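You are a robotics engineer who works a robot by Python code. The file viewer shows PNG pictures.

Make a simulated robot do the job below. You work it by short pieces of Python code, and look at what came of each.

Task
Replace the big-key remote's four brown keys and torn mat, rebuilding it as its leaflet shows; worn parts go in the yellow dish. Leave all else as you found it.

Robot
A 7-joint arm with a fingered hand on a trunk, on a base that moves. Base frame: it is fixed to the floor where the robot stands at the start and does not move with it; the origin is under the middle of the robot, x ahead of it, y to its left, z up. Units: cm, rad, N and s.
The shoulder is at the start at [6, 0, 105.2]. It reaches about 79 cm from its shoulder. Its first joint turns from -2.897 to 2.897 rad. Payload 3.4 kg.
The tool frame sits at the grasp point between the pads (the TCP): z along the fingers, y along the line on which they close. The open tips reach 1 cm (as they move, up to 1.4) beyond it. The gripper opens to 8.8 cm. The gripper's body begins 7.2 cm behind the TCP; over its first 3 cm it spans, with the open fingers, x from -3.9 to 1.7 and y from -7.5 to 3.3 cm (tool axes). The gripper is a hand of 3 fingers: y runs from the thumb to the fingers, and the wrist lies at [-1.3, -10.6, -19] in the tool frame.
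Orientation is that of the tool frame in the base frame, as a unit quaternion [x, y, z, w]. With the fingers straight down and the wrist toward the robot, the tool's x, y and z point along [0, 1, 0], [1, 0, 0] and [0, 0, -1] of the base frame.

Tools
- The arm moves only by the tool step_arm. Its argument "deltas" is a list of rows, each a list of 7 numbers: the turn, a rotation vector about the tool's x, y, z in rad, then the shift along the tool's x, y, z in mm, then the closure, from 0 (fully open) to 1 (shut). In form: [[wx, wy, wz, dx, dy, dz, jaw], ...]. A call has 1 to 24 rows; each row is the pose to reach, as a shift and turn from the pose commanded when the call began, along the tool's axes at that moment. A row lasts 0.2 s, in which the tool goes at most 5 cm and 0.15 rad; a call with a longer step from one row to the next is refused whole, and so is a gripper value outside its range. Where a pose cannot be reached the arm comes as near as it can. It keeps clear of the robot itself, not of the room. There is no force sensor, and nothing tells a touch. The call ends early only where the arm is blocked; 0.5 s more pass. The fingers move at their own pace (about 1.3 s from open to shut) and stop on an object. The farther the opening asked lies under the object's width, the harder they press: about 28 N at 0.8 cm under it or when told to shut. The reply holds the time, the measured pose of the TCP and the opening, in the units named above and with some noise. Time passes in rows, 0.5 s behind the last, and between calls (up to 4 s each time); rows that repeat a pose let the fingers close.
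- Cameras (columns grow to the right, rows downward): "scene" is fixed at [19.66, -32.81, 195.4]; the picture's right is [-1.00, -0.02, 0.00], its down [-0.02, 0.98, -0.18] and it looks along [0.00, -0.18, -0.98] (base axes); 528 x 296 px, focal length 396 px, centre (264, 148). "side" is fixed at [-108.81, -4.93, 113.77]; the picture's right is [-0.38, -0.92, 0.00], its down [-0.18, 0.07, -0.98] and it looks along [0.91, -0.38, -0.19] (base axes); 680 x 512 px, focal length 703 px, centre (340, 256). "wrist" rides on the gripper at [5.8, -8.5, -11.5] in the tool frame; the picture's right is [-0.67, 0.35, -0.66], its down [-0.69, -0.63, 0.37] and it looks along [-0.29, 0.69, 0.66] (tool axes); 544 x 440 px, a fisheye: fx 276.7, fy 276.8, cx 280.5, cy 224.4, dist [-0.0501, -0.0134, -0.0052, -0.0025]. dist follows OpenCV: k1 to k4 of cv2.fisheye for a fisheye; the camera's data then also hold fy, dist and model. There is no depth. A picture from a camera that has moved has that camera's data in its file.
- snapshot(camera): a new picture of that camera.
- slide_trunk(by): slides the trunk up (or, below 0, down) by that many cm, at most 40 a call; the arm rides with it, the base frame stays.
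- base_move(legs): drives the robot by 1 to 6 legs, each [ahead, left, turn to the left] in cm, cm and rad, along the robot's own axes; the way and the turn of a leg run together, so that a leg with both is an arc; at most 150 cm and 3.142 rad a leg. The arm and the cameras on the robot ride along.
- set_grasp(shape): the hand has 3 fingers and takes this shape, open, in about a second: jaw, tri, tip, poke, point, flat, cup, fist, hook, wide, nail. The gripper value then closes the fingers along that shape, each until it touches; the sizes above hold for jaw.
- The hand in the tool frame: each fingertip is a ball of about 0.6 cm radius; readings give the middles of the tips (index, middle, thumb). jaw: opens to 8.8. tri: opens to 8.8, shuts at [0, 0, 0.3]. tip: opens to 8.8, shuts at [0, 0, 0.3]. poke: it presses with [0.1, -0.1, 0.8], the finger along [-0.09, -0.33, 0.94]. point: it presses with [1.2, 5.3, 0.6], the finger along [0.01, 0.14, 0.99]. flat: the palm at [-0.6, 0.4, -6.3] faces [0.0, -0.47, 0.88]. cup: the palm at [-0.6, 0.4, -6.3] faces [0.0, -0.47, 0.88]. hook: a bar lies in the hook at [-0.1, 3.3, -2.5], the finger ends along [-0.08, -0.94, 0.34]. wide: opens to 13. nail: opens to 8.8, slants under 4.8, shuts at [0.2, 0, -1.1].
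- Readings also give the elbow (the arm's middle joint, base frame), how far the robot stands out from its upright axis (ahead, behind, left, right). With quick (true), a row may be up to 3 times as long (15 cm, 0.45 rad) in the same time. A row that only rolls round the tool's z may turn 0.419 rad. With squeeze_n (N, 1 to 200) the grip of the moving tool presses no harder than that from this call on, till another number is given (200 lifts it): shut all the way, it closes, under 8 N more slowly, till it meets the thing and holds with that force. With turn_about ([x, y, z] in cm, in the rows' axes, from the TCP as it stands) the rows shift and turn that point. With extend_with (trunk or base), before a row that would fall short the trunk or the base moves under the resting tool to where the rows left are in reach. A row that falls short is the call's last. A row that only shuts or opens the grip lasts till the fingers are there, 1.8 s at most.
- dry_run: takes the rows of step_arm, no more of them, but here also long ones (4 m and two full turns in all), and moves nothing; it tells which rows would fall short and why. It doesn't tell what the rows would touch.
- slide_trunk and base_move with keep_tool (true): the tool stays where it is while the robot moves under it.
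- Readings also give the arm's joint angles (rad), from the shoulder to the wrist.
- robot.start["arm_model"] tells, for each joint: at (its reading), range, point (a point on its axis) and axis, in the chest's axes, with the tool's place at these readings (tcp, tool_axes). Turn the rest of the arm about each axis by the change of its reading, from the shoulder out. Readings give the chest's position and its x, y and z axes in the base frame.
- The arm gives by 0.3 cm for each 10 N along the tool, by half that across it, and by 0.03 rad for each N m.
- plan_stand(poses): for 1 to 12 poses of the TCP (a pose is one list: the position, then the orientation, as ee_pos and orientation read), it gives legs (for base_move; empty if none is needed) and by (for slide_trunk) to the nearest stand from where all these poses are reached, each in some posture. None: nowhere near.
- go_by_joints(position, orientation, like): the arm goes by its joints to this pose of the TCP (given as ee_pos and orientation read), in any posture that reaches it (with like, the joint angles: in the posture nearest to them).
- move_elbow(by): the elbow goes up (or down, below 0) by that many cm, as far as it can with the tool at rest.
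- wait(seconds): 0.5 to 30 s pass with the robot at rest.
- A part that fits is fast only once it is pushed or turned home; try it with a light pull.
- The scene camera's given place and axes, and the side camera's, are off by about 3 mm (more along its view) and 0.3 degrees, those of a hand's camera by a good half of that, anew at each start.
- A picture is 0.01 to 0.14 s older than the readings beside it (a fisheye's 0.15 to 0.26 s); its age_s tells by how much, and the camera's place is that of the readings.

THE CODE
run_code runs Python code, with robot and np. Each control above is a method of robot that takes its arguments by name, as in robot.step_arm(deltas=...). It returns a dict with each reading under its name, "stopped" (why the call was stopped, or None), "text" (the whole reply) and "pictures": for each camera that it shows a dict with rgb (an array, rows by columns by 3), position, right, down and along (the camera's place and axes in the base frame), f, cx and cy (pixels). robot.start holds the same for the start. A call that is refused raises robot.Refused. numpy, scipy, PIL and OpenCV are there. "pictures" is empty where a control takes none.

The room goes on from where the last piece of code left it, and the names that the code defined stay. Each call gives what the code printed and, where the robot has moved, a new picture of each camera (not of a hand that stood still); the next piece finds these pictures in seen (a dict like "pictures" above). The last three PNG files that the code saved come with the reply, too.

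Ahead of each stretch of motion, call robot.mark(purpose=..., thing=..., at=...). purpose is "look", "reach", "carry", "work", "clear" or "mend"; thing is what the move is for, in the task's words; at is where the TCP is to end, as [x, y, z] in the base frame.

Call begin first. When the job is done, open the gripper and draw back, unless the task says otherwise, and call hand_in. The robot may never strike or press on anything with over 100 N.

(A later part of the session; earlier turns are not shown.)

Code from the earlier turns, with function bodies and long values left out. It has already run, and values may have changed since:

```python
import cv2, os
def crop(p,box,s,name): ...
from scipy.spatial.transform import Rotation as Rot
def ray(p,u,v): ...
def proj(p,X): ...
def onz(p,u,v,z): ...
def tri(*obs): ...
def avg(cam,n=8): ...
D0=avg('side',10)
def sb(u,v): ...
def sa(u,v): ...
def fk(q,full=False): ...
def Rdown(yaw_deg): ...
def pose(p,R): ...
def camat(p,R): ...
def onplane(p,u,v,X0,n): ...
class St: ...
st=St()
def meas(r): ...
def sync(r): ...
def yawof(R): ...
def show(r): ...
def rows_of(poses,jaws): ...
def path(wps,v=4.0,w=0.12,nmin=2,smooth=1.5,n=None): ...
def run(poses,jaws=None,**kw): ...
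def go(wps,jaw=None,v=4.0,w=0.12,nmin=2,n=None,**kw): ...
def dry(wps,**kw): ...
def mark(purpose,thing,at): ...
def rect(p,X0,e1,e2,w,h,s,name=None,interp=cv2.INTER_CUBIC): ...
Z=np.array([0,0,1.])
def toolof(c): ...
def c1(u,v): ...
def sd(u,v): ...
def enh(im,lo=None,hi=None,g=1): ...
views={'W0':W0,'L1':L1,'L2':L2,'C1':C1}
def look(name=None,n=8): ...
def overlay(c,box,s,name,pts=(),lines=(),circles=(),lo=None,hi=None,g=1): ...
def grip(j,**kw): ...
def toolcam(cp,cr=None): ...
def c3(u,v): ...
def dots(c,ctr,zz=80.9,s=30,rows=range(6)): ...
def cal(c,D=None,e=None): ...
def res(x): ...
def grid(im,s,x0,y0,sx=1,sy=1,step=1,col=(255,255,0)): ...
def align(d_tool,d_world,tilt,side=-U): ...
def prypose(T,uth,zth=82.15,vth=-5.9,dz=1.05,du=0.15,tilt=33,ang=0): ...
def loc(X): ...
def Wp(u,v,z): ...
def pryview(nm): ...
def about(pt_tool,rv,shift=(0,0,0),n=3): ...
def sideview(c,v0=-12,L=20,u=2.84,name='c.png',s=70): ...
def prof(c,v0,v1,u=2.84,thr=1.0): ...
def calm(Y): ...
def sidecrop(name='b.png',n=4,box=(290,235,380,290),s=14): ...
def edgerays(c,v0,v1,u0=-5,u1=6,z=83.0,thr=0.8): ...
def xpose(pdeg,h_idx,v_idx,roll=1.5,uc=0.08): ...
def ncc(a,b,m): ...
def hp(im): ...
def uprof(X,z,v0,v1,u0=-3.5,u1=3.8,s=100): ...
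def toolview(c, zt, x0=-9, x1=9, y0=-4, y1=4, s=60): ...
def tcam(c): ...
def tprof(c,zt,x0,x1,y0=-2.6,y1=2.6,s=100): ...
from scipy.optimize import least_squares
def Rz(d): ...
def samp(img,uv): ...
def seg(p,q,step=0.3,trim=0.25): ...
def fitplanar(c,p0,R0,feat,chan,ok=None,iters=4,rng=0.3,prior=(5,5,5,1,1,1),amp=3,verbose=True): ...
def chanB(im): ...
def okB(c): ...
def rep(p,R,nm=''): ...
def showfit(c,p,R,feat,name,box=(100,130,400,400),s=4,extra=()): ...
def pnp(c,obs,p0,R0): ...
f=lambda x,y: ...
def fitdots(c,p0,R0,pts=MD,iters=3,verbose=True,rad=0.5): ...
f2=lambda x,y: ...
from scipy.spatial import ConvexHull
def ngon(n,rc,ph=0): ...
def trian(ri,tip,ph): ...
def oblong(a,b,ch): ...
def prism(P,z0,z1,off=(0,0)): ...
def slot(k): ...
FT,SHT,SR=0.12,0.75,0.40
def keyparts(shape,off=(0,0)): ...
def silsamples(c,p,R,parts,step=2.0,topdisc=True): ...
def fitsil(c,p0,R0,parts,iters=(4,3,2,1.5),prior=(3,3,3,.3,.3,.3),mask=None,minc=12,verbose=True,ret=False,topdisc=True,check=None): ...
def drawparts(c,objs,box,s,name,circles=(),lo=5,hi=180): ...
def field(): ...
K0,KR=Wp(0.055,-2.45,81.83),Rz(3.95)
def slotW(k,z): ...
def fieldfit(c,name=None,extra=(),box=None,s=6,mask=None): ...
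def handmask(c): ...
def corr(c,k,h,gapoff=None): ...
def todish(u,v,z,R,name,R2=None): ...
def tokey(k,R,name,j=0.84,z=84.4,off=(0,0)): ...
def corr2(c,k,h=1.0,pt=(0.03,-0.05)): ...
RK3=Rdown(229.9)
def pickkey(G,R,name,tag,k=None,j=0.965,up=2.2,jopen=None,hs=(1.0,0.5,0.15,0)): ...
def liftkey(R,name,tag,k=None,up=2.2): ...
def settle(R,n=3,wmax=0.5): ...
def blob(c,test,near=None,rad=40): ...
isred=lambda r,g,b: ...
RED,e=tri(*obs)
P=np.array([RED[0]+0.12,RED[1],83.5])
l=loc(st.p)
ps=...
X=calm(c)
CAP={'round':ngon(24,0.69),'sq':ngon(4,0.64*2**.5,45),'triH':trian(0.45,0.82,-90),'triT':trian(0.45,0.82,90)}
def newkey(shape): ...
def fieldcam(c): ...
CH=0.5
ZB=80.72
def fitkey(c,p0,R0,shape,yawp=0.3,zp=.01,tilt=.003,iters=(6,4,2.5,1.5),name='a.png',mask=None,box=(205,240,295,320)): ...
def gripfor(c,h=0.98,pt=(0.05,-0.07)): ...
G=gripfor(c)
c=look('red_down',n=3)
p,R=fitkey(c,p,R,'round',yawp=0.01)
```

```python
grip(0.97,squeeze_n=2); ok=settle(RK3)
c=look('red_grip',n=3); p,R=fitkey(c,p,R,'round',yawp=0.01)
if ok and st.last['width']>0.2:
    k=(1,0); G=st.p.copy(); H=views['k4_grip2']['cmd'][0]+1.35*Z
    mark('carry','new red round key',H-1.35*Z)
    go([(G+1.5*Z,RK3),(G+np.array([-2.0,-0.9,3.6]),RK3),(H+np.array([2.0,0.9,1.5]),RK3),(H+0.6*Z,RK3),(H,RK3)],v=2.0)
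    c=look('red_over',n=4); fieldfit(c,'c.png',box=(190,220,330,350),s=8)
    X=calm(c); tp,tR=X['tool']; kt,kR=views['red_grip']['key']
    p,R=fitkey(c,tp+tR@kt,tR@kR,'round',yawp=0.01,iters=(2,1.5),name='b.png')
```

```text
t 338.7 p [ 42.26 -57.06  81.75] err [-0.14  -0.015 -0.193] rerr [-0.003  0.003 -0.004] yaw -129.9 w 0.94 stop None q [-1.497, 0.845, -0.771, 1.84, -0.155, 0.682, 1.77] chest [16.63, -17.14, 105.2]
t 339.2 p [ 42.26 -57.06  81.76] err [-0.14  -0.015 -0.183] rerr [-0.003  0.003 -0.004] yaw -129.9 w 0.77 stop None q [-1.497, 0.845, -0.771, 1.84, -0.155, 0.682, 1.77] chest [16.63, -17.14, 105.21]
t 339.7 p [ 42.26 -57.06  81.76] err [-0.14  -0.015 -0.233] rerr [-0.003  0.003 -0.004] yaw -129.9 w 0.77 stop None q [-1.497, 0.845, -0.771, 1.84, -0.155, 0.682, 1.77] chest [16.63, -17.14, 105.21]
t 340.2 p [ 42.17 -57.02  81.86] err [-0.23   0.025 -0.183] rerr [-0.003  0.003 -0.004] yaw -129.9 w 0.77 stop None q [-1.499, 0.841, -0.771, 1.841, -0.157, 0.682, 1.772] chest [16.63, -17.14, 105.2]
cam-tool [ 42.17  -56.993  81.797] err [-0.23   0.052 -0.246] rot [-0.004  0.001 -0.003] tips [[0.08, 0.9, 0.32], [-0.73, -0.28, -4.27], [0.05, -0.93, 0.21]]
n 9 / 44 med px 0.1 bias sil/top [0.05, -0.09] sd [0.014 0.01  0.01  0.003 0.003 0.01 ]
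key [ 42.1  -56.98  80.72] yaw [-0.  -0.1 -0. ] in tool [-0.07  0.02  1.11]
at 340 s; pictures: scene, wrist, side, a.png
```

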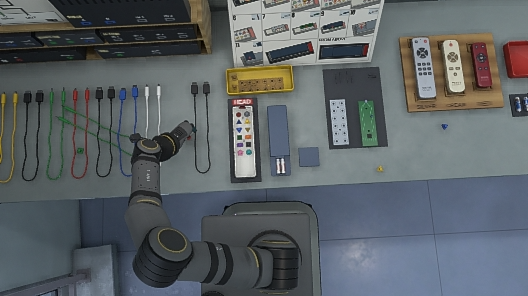

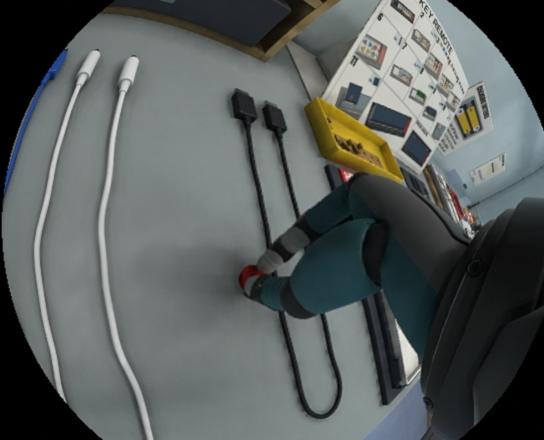

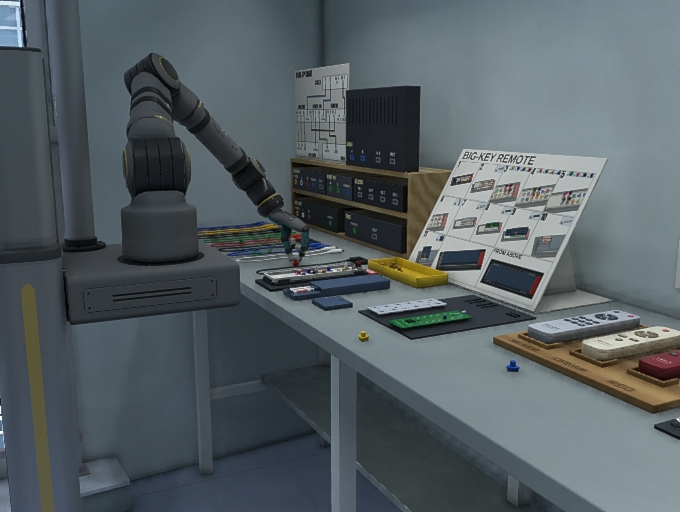

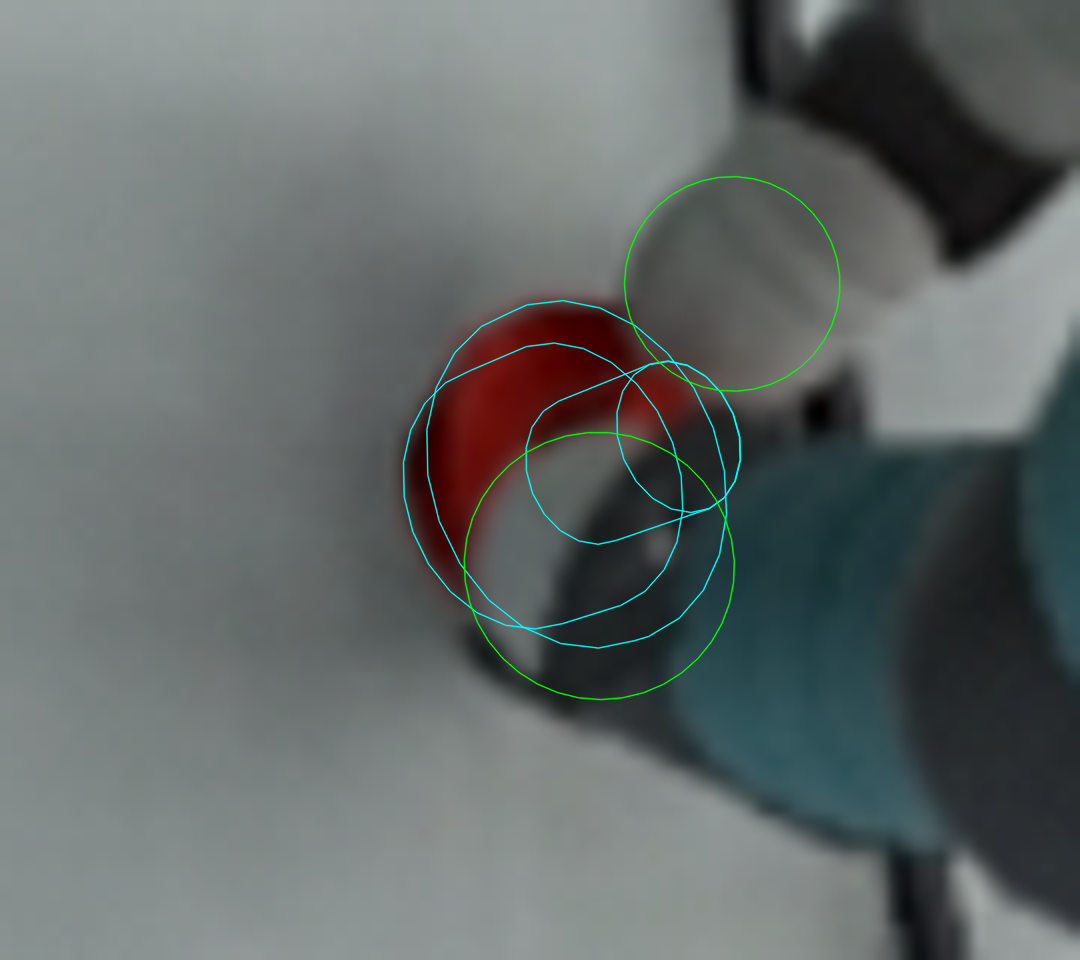

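```python
k=(1,0); G=st.p.copy(); H=views['k4_grip2']['cmd'][0]+1.35*Z
mark('carry','new red round key',H-1.35*Z)
run([(G+h*Z,RK3) for h in(0.1,0.35,0.8,1.3)])
c=look('red_up',n=3)
def heldshift(a,b,test):
    out=[]
    for c_ in(a,b):
        im=c_['rgbf'][255:305,228:275]; m=test(im[...,0],im[...,1],im[...,2]); y,x=np.nonzero(m); out.append((m.sum(),x.mean() if len(x) else 0,y.mean() if len(x) else 0))
    print(np.round(out,1).tolist()); return np.hypot(out[0][1]-out[1][1],out[0][2]-out[1][2])
isred2=lambda r,g,b:(r>1.6*g)&(r>1.6*b)&(r>12)
d=heldshift(views['red_grip'],c,isred2)
X=calm(c); tp,tR=X['tool']; kt,kR=views['red_grip']['key']
drawparts(X,[(tp+tR@kt,tR@kR,newkey('round'),(0,255,255))],(205,240,295,320),12,'a.png')
if d<1.5:
    go([(G+np.array([-2.0,-0.9,3.6]),RK3),(H+np.array([2.0,0.9,1.5]),RK3),(H+0.6*Z,RK3),(H,RK3)],v=2.0)
    c=look('red_over',n=4); fieldfit(c,'c.png',box=(190,220,330,350),s=8)
    X=calm(c); tp,tR=X['tool']
    drawparts(X,[(tp+tR@kt,tR@kR,newkey('round'),(0,255,255))],(205,240,295,320),12,'b.png')
```

```text
t 341.4 p [ 42.36 -57.04  82.97] err [-0.04   0.005 -0.373] rerr [-0.001  0.003 -0.004] yaw -129.9 w 0.77 stop None q [-1.51, 0.808, -0.787, 1.845, -0.166, 0.709, 1.758] chest [16.63, -17.14, 105.2]
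cam-tool [ 42.149 -57.083  83.183] err [-0.251 -0.038 -0.16 ] rot [-0.003 -0.    -0.004] tips [[0.08, 0.9, 0.32], [-0.73, -0.28, -4.27], [0.05, -0.93, 0.21]]
[[263.0, 20.4, 18.9], [248.0, 21.2, 18.0]]
t 344.2 p [ 27.29 -63.87  84.  ] err [-0.116 -0.123 -0.291] rerr [-0.002  0.001 -0.004] yaw -129.9 w 0.47 stop None q [-1.213, 0.693, -0.874, 2.053, -0.264, 0.393, 1.497] chest [16.61, -17.16, 105.21]
cam-tool [ 27.331 -63.779  84.06 ] err [-0.075 -0.033 -0.231] rot [-0.005 -0.    -0.003] tips [[0.06, 0.71, 0.35], [-0.76, -0.26, -4.03], [-0.05, -0.81, 0.24]]
n 220 / 428 med px 0.29 bias sil/top [0.09, -0.1] sd [0.016 0.006 0.02  0.002 0.002 0.002]
field-K0 [-0.13  0.08 -0.42] | TCP in field [ 1.33 -5.86  2.63] yaw 226.02 | tips [[0.88, -6.41, 2.28], [1.85, -5.24, 2.38]]
at 344 s; pictures: scene, wrist, side, a.png, c.png, b.png
```

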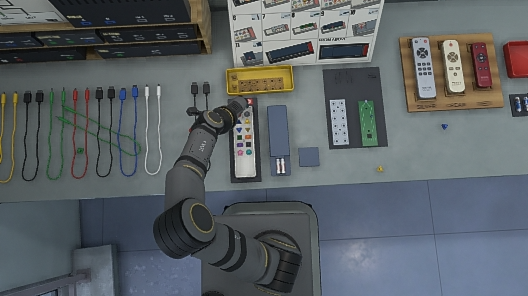

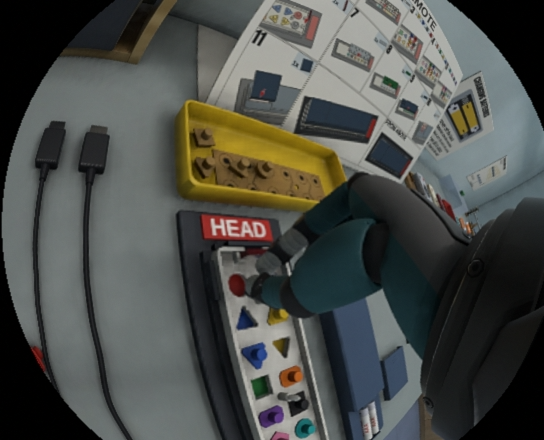

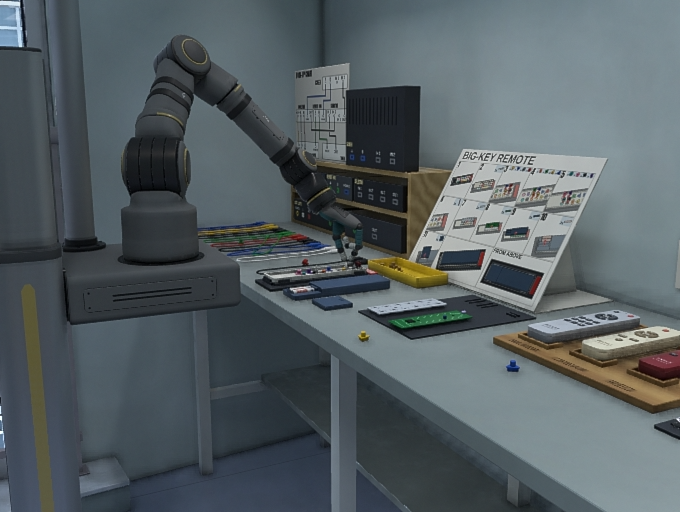

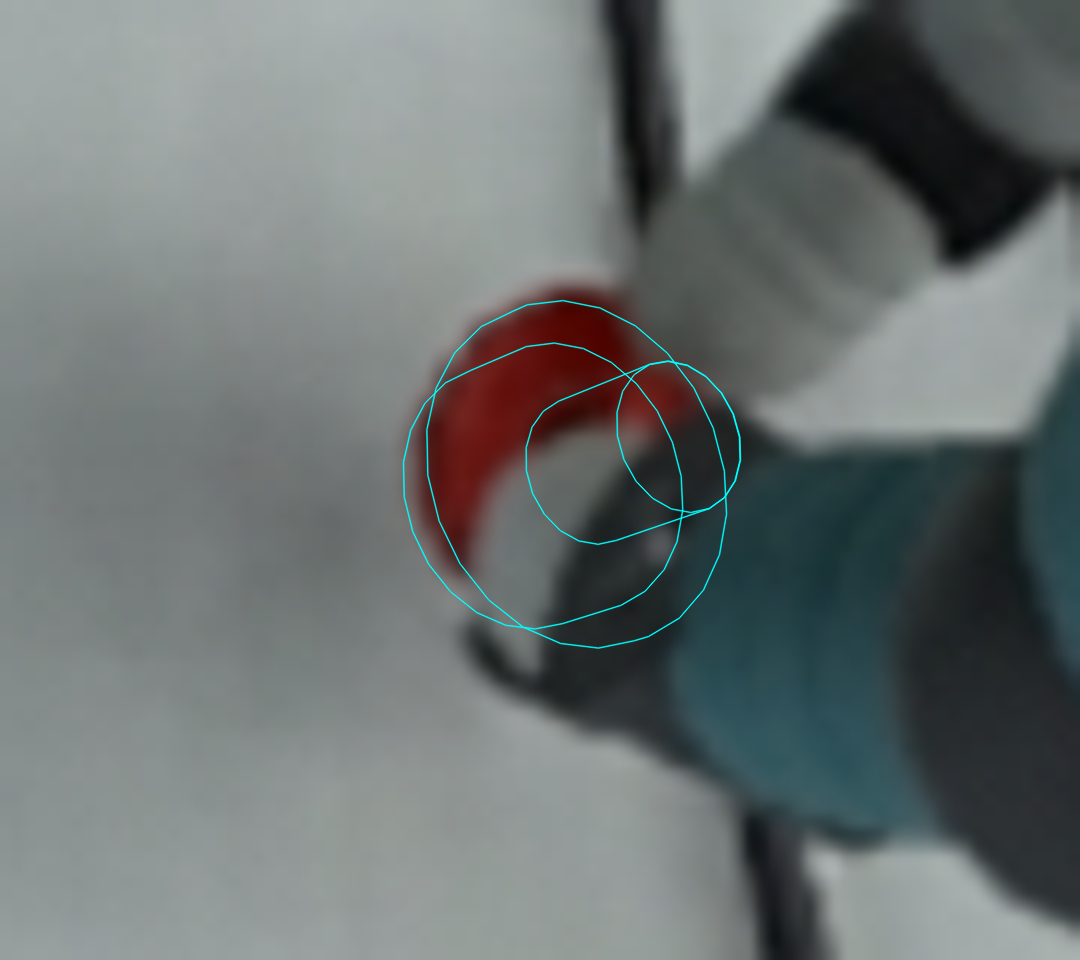

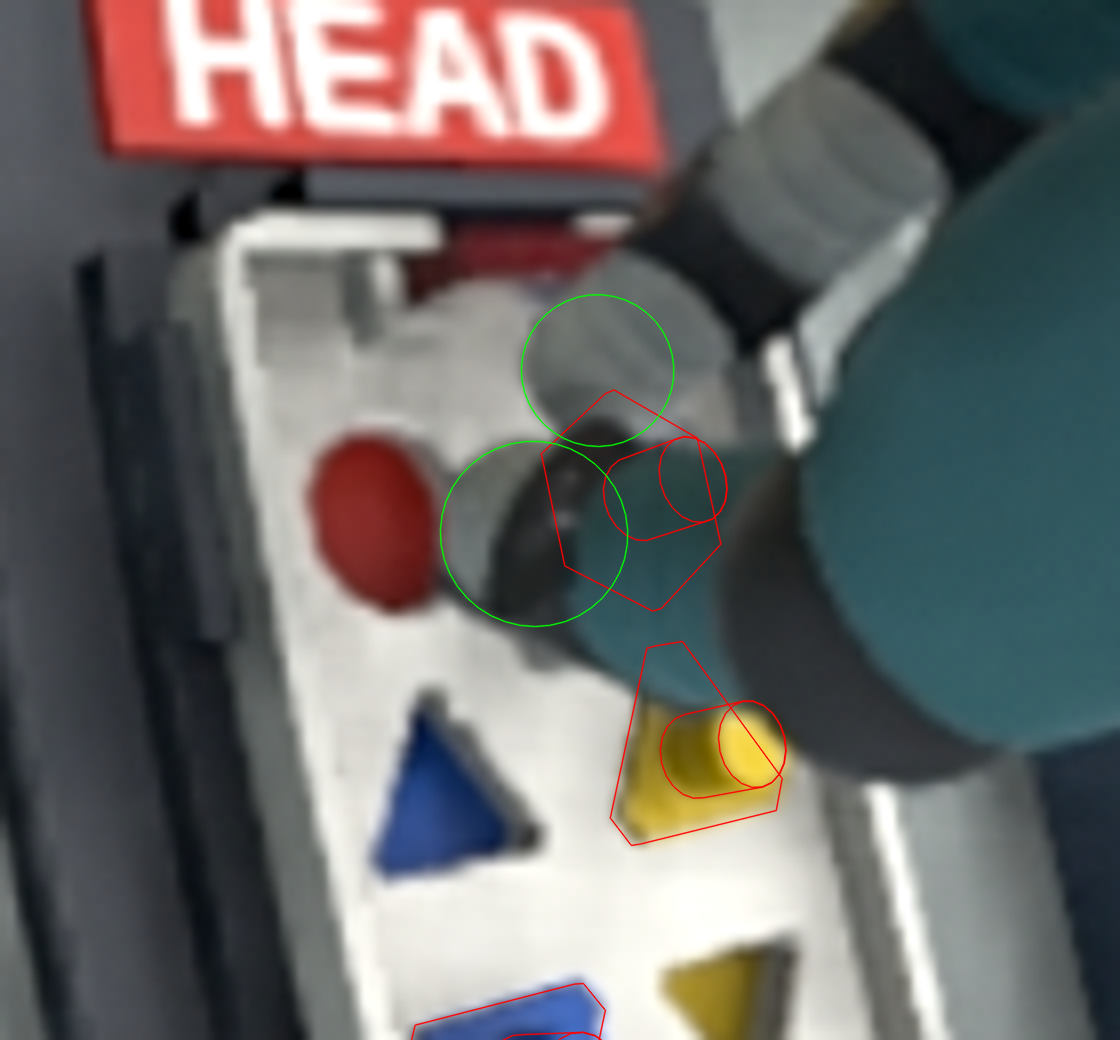

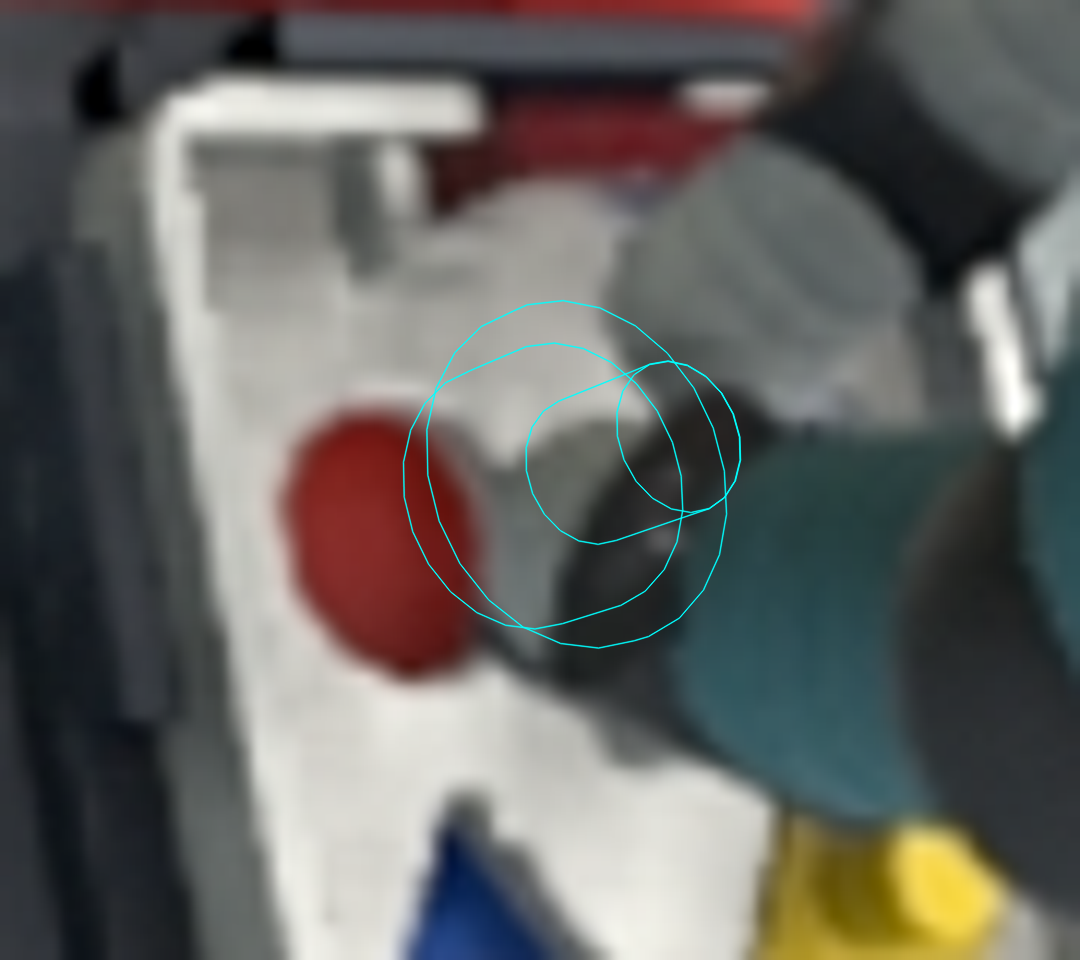

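```python
c=look('red_lost',n=8)
crop(enh(c['rgbf'],5,160,0.8),(10,325,90,395),12,'a.png')
Sd=avg('side',12); crop(enh(Sd['rgbf'],10,160,0.8),(285,248,325,275),30,'b.png')
S=avg('scene',10); crop(S['rgb'],(170,105,230,150),20,'c.png')
X=calm(c); uv=blob(X,isred,np.array([38,358])); ud=blob(Sd,isred,np.array([305,262]),12); print(uv,ud,tri((X,*uv),(Sd,*ud)),onz(X,*uv,80.7))
```

```text
cam-tool [ 27.331 -63.779  84.06 ] err [-0.075 -0.033 -0.231] rot [-0.005 -0.    -0.003] tips [[0.06, 0.71, 0.35], [-0.76, -0.26, -4.03], [-0.05, -0.81, 0.24]]
[ 38.299 356.732] [304.6 261.6] (array([ 40.712, -58.829,  81.185]), array([0.423, 0.423])) [ 40.649 -59.169  80.7  ]
at 344 s; pictures: a.png, b.png, c.png
```

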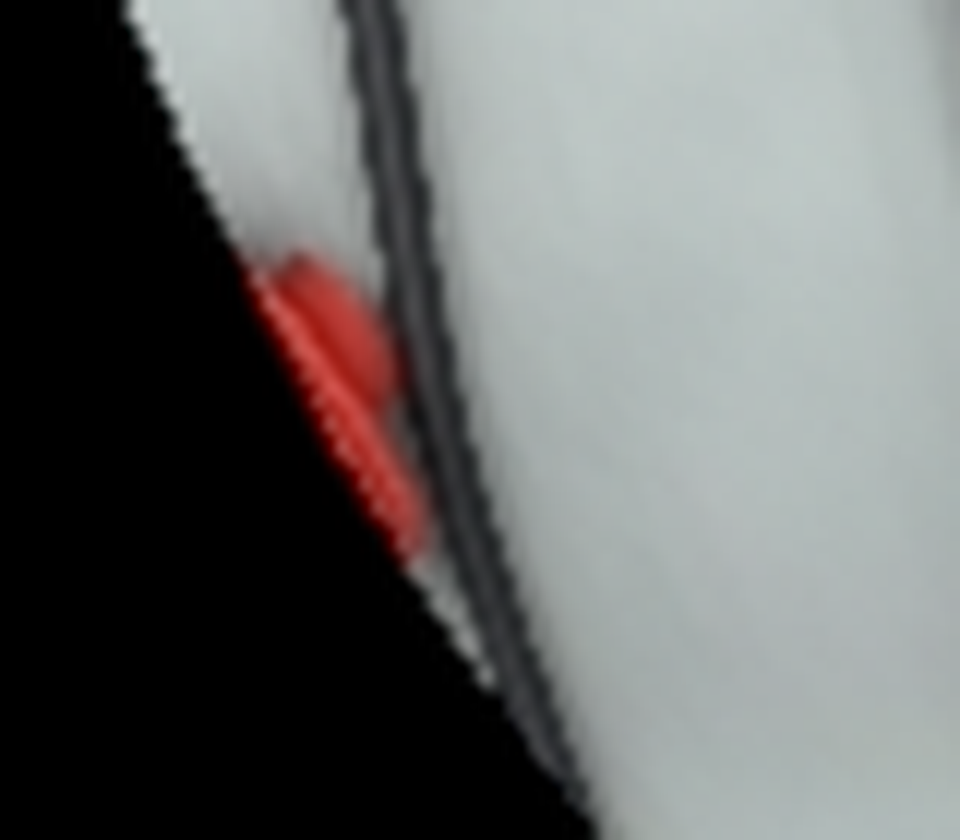

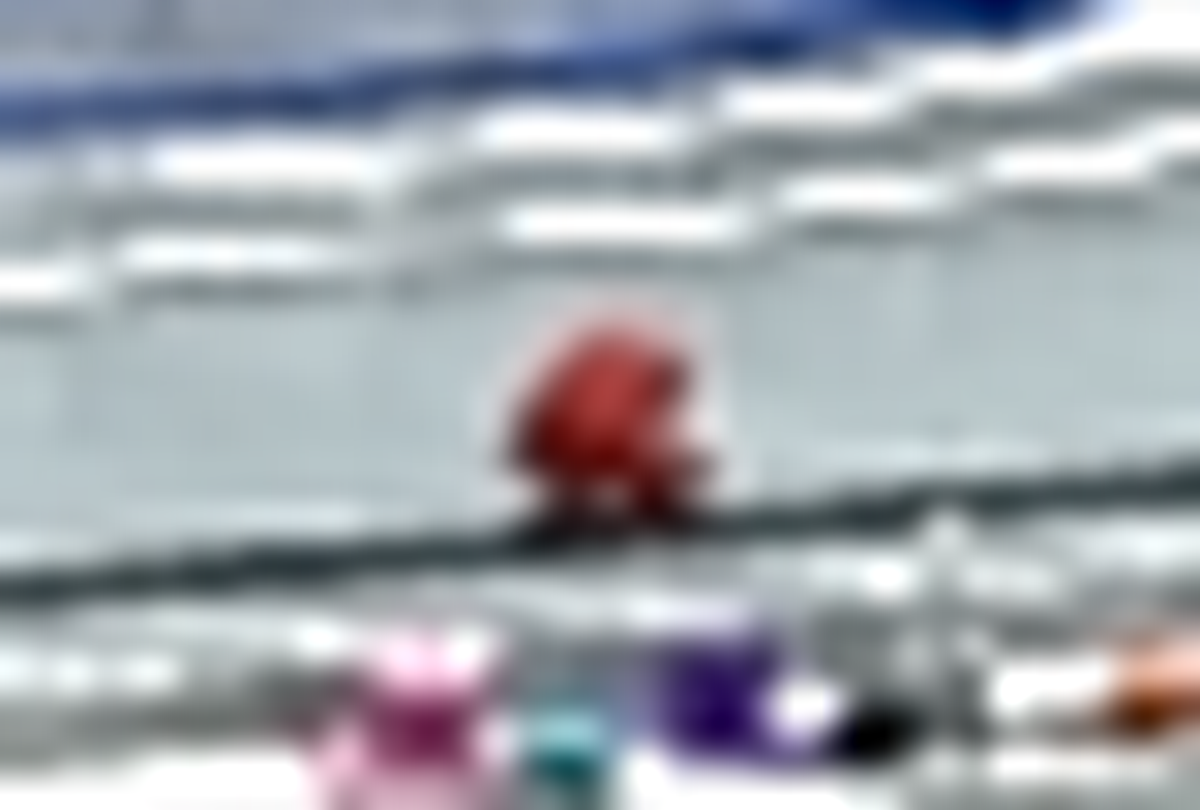

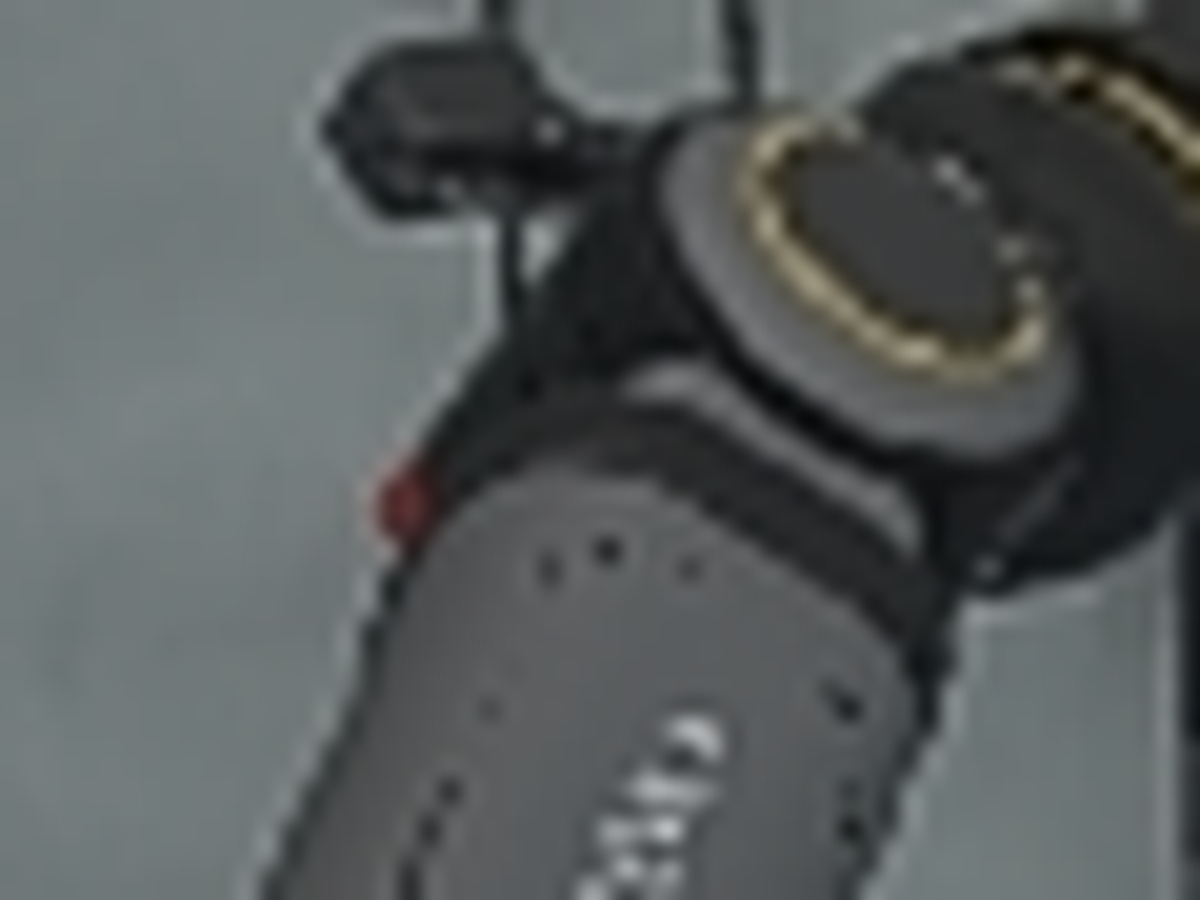

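```python
def keyR(phi,el):
    a=np.array([np.cos(np.radians(phi))*np.cos(np.radians(el)),np.sin(np.radians(phi))*np.cos(np.radians(el)),np.sin(np.radians(el))])
    n=np.array([-np.sin(np.radians(phi)),np.cos(np.radians(phi)),0]); return np.stack([np.cross(n,a),n,a],1)
def onbench(x,y,R,parts,zb=80.09):
    V=np.vstack([v for _,v in parts]); return np.array([x,y,zb-(V@R.T)[:,2].min()])
def render(c,p,R,parts,box,ss=8,off=(0,0),blur=0.7):
    m=np.zeros(((box[3]-box[1])*ss,(box[2]-box[0])*ss),np.uint8)
    for nm,V in parts:
        uv=(proj(c,p+V@R.T)+off-box[:2]+.5)*ss-.5; cv2.fillConvexPoly(m,(uv[ConvexHull(uv).vertices]*16).round().astype(np.int32),255,cv2.LINE_AA,4)
    m=cv2.resize(m.astype(np.float32)/255,(box[2]-box[0],box[3]-box[1]),interpolation=cv2.INTER_AREA)
    return cv2.GaussianBlur(m,(0,0),blur)
def redness(c,box,full=0.55):
    im=c['rgbf'][box[1]:box[3],box[0]:box[2]]; r=(im[...,0]-(im[...,1]+im[...,2])/2)/(im[...,0]+8); return np.clip(r/full,0,1)
RP=newkey('round')
bd0=(286,254,306,274); 
so=least_squares(lambda z:(render(D0,np.array([42.3,-57.02,80.72]),np.eye(3),RP,bd0,off=z,blur=0.9)-redness(D0,bd0)).ravel(),[0.1,0.1],diff_step=None,x_scale=1,jac='3-point',max_nfev=1)
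best=min(((((render(D0,np.array([42.3,-57.02,80.72]),np.eye(3),RP,bd0,off=(a,b),blur=0.9)-redness(D0,bd0))**2).sum(),a,b) for a in np.arange(-5,5,0.25) for b in np.arange(-5,5,0.25))); print(best); offD=best[1:]
bd=(295,252,315,272); bw=(22,338,56,380)
yy,xx=np.mgrid[bw[1]:bw[3],bw[0]:bw[2]]; mw=cv2.erode((c['rgbf'].sum(2)>25).astype(np.uint8),np.ones((3,3),np.uint8))[bw[1]:bw[3],bw[0]:bw[2]]
rd,rw=redness(Sd,bd),redness(c,bw)
from scipy.optimize import minimize
def cost(z):
    R=keyR(z[2]*50,z[3]*50); p=onbench(z[0],z[1],R,RP)
    return 3*((render(Sd,p,R,RP,bd,off=offD,blur=0.9)-rd)**2).sum()+(((render(X,p,R,RP,bw)-rw)*mw)**2).sum()
for ph in(180,215,250,285):
    so=minimize(cost,[41,-58.9,ph/50,-34/50],method='Nelder-Mead',options=dict(initial_simplex=np.array([41,-58.9,ph/50,-34/50])+np.vstack([np.zeros(4),np.eye(4)*0.3]),xatol=.01,fatol=.01)); print(so.x[:2],so.x[2:]*50,so.fun)
```

```text
(np.float64(19.691339947598813), np.float64(-1.75), np.float64(-3.5))
[ 40.914 -59.011] [238.542 -33.965] 48.06356107678753
[ 40.911 -59.014] [237.684 -33.951] 48.106827003262936
[ 40.912 -59.002] [239.965 -33.955] 48.07887581291799
[ 41.06 -59.06] [313.614 -33.955] 65.04133501382827
at 344 s; pictures: none, as the robot has not moved
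```

```python
phi=238.5; RQ=Rdown(phi+90); fwd=-np.array([np.cos(np.radians(phi)),np.sin(np.radians(phi)),0])
Rk=keyR(phi,-34); pk=onbench(40.91,-59.0,Rk,RP)
P=pk-1.1*fwd; P[2]=83.8; P=P+np.array([0.12,0,0])
dry([(st.p+2*Z,RK3),(P+1.5*Z,RQ),(P,RQ)])
mark('mend','new red round key',P)
go([(st.p+np.array([0.8,0.3,1.8]),Rdown(238)),(P+np.array([-2,-0.6,1.9]),Rdown(318)),(P,RQ)],v=2.2,w=0.13)
c=look('redfix1',n=6); X=calm(c)
p,R=fitsil(X,pk,Rk,RP,iters=(8,6,4,2.5,1.5),prior=(1,1,.02,.3,.3,.3),mask=handmask(c),topdisc=False); print(p,R[:,2],np.degrees(np.arctan2(R[1,2],R[0,2]))%360,np.degrees(np.arcsin(R[2,2])))
drawparts(X,[(p,R,RP,(0,255,255))],(185,225,295,320),10,'a.png')
Sd=sidecrop('b.png',n=3,box=(280,235,340,280),s=20)
```

```text
18 every row is in reach
fingertips at the last pose, as now bent (base frame): [[41.0, -60.2, 83.4], [39.8, -60.4, 87.7], [39.7, -59.5, 83.5]]
t 347.9 p [ 40.29 -60.09  83.66] err [-0.165 -0.152 -0.14 ] rerr [ 0.003 -0.001  0.002] yaw -31.6 w 0.47 stop None q [-0.225, 0.492, 0.15, 2.066, -1.751, -0.302, 1.199] chest [16.62, -17.1, 105.28]
cam-tool [ 40.301 -60.194  83.743] err [-0.154 -0.256 -0.057] rot [ 0.005  0.002 -0.001] tips [[0.06, 0.71, 0.35], [-0.76, -0.26, -4.03], [-0.05, -0.81, 0.24]]
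n 32 / 35 med px 0.18 bias sil/top [-0.0, None] sd [0.009 0.013 0.02  0.021 0.018 0.037]
[ 41.174 -59.027  80.819] [-0.506 -0.592 -0.627] 229.45325428437707 -38.84091022202584
at 348 s; pictures: scene, wrist, side, a.png, b.png
```

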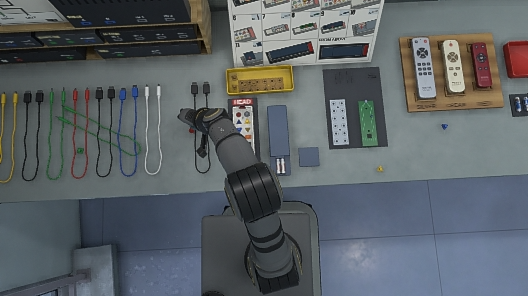

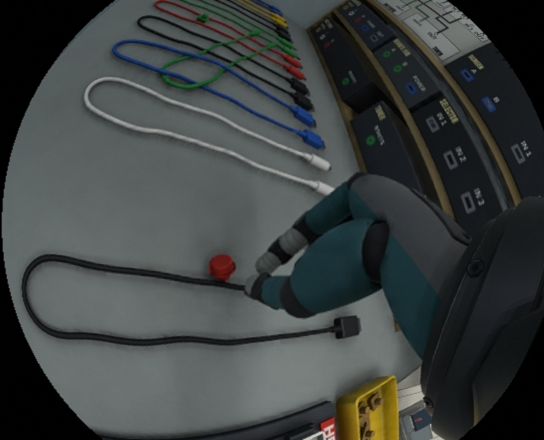

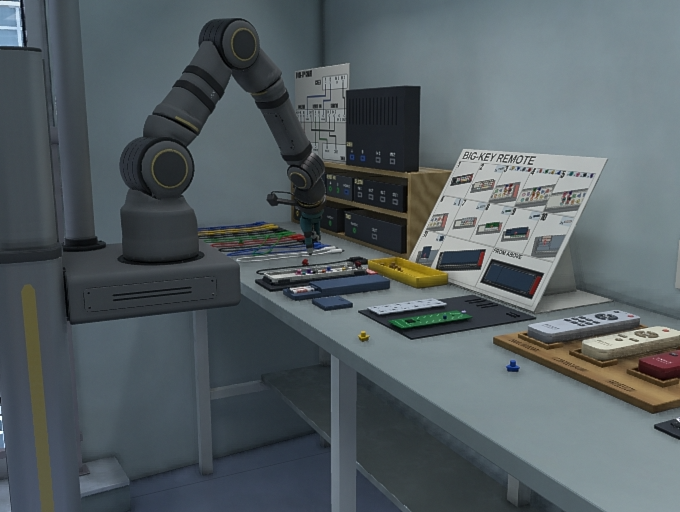

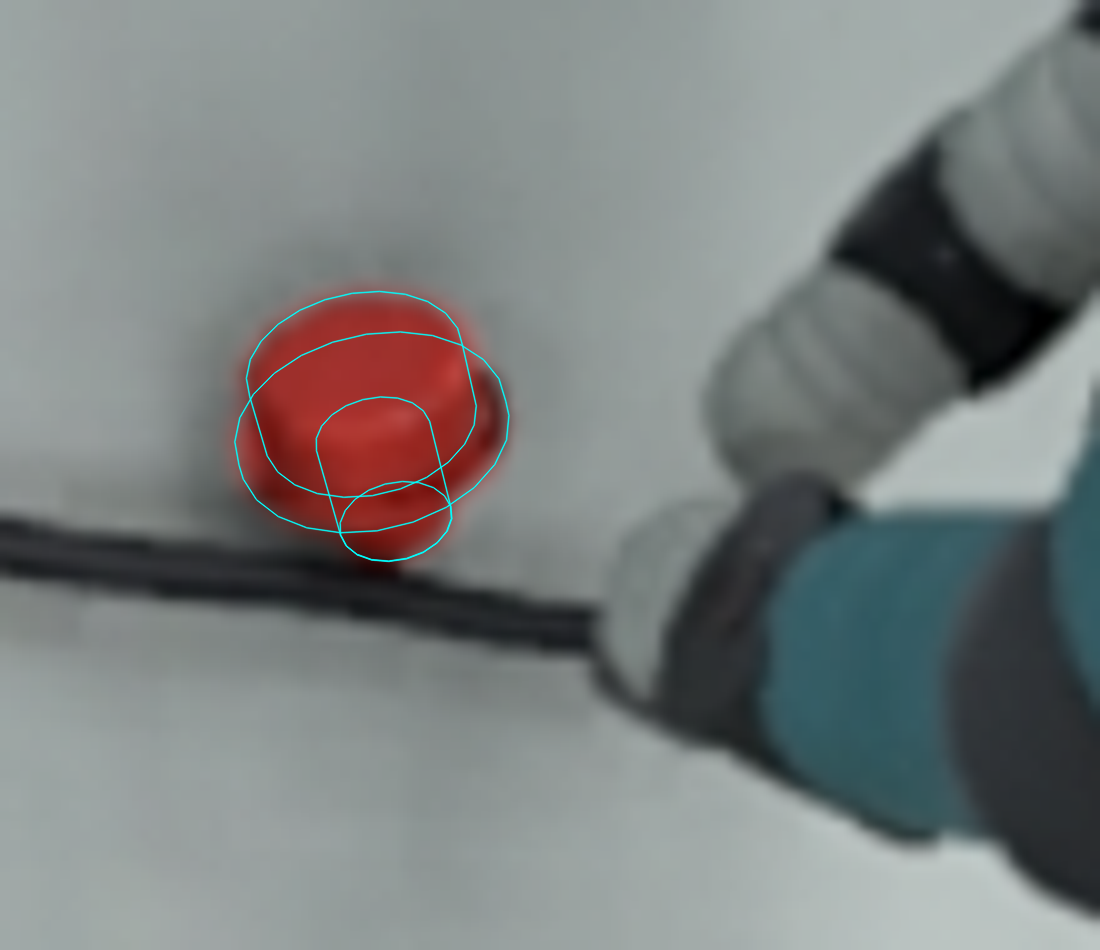

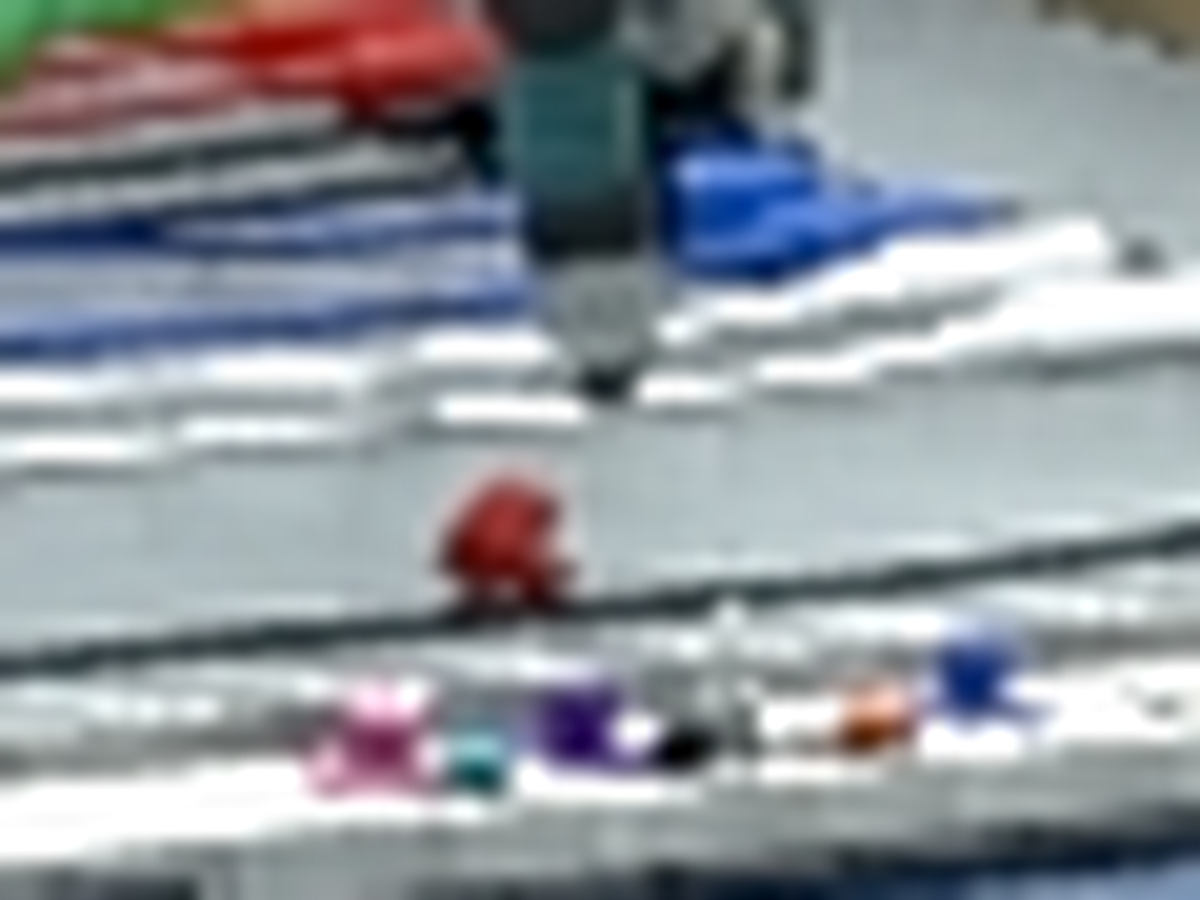

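```python
phi=232.0; RQ=Rdown(phi+90); fwd=-np.array([np.cos(np.radians(phi)),np.sin(np.radians(phi)),0])
off=X['tool'][0]-c['cmd'][0]; print(off)
piv=np.array([41.16,-59.03,80.09])+0.49*fwd
def gp(s,z): return piv+s*fwd+z*Z-RQ@np.array([0.03,-0.05,0.29])-off
pts=[(-1.85,2.7),(-1.9,2.0),(-1.85,1.6),(-1.6,1.5),(-1.25,1.6),(-0.9,1.72),(-0.55,1.78),(-0.2,1.78),(0.15,1.76),(0.45,1.72),(0.72,1.72),(0.85,2.0),(0.9,2.6),(0.95,3.3)]
mark('mend','new red round key',gp(*pts[-1]))
R_=[Rdown(326),Rdown(323.5)]+[RQ]*(len(pts)-2)
run([(gp(*q),R) for q,R in zip(pts,R_)])
c=look('redfix2',n=6); X=calm(c)
crop(enh(c['rgbf'],5,180,0.8),(185,225,295,320),10,'a.png')
Sd=sidecrop('b.png',n=3,box=(275,235,335,280),s=20)
```

```text
[-0.16  -0.204 -0.099]
t 351.2 p [ 42.12 -57.87  83.76] err [-0.107 -0.124 -0.019] rerr [ 0.003 -0.001  0.001] yaw -38.0 w 0.47 stop None q [-0.178, 0.456, 0.311, 2.149, -1.328, -0.133, 0.918] chest [16.55, -17.22, 105.1]
cam-tool [ 41.973 -57.821  83.668] err [-0.255 -0.075 -0.111] rot [0.005 0.    0.001] tips [[0.06, 0.71, 0.35], [-0.76, -0.26, -4.03], [-0.05, -0.81, 0.24]]
at 351 s; pictures: scene, wrist, side, a.png, b.png
```

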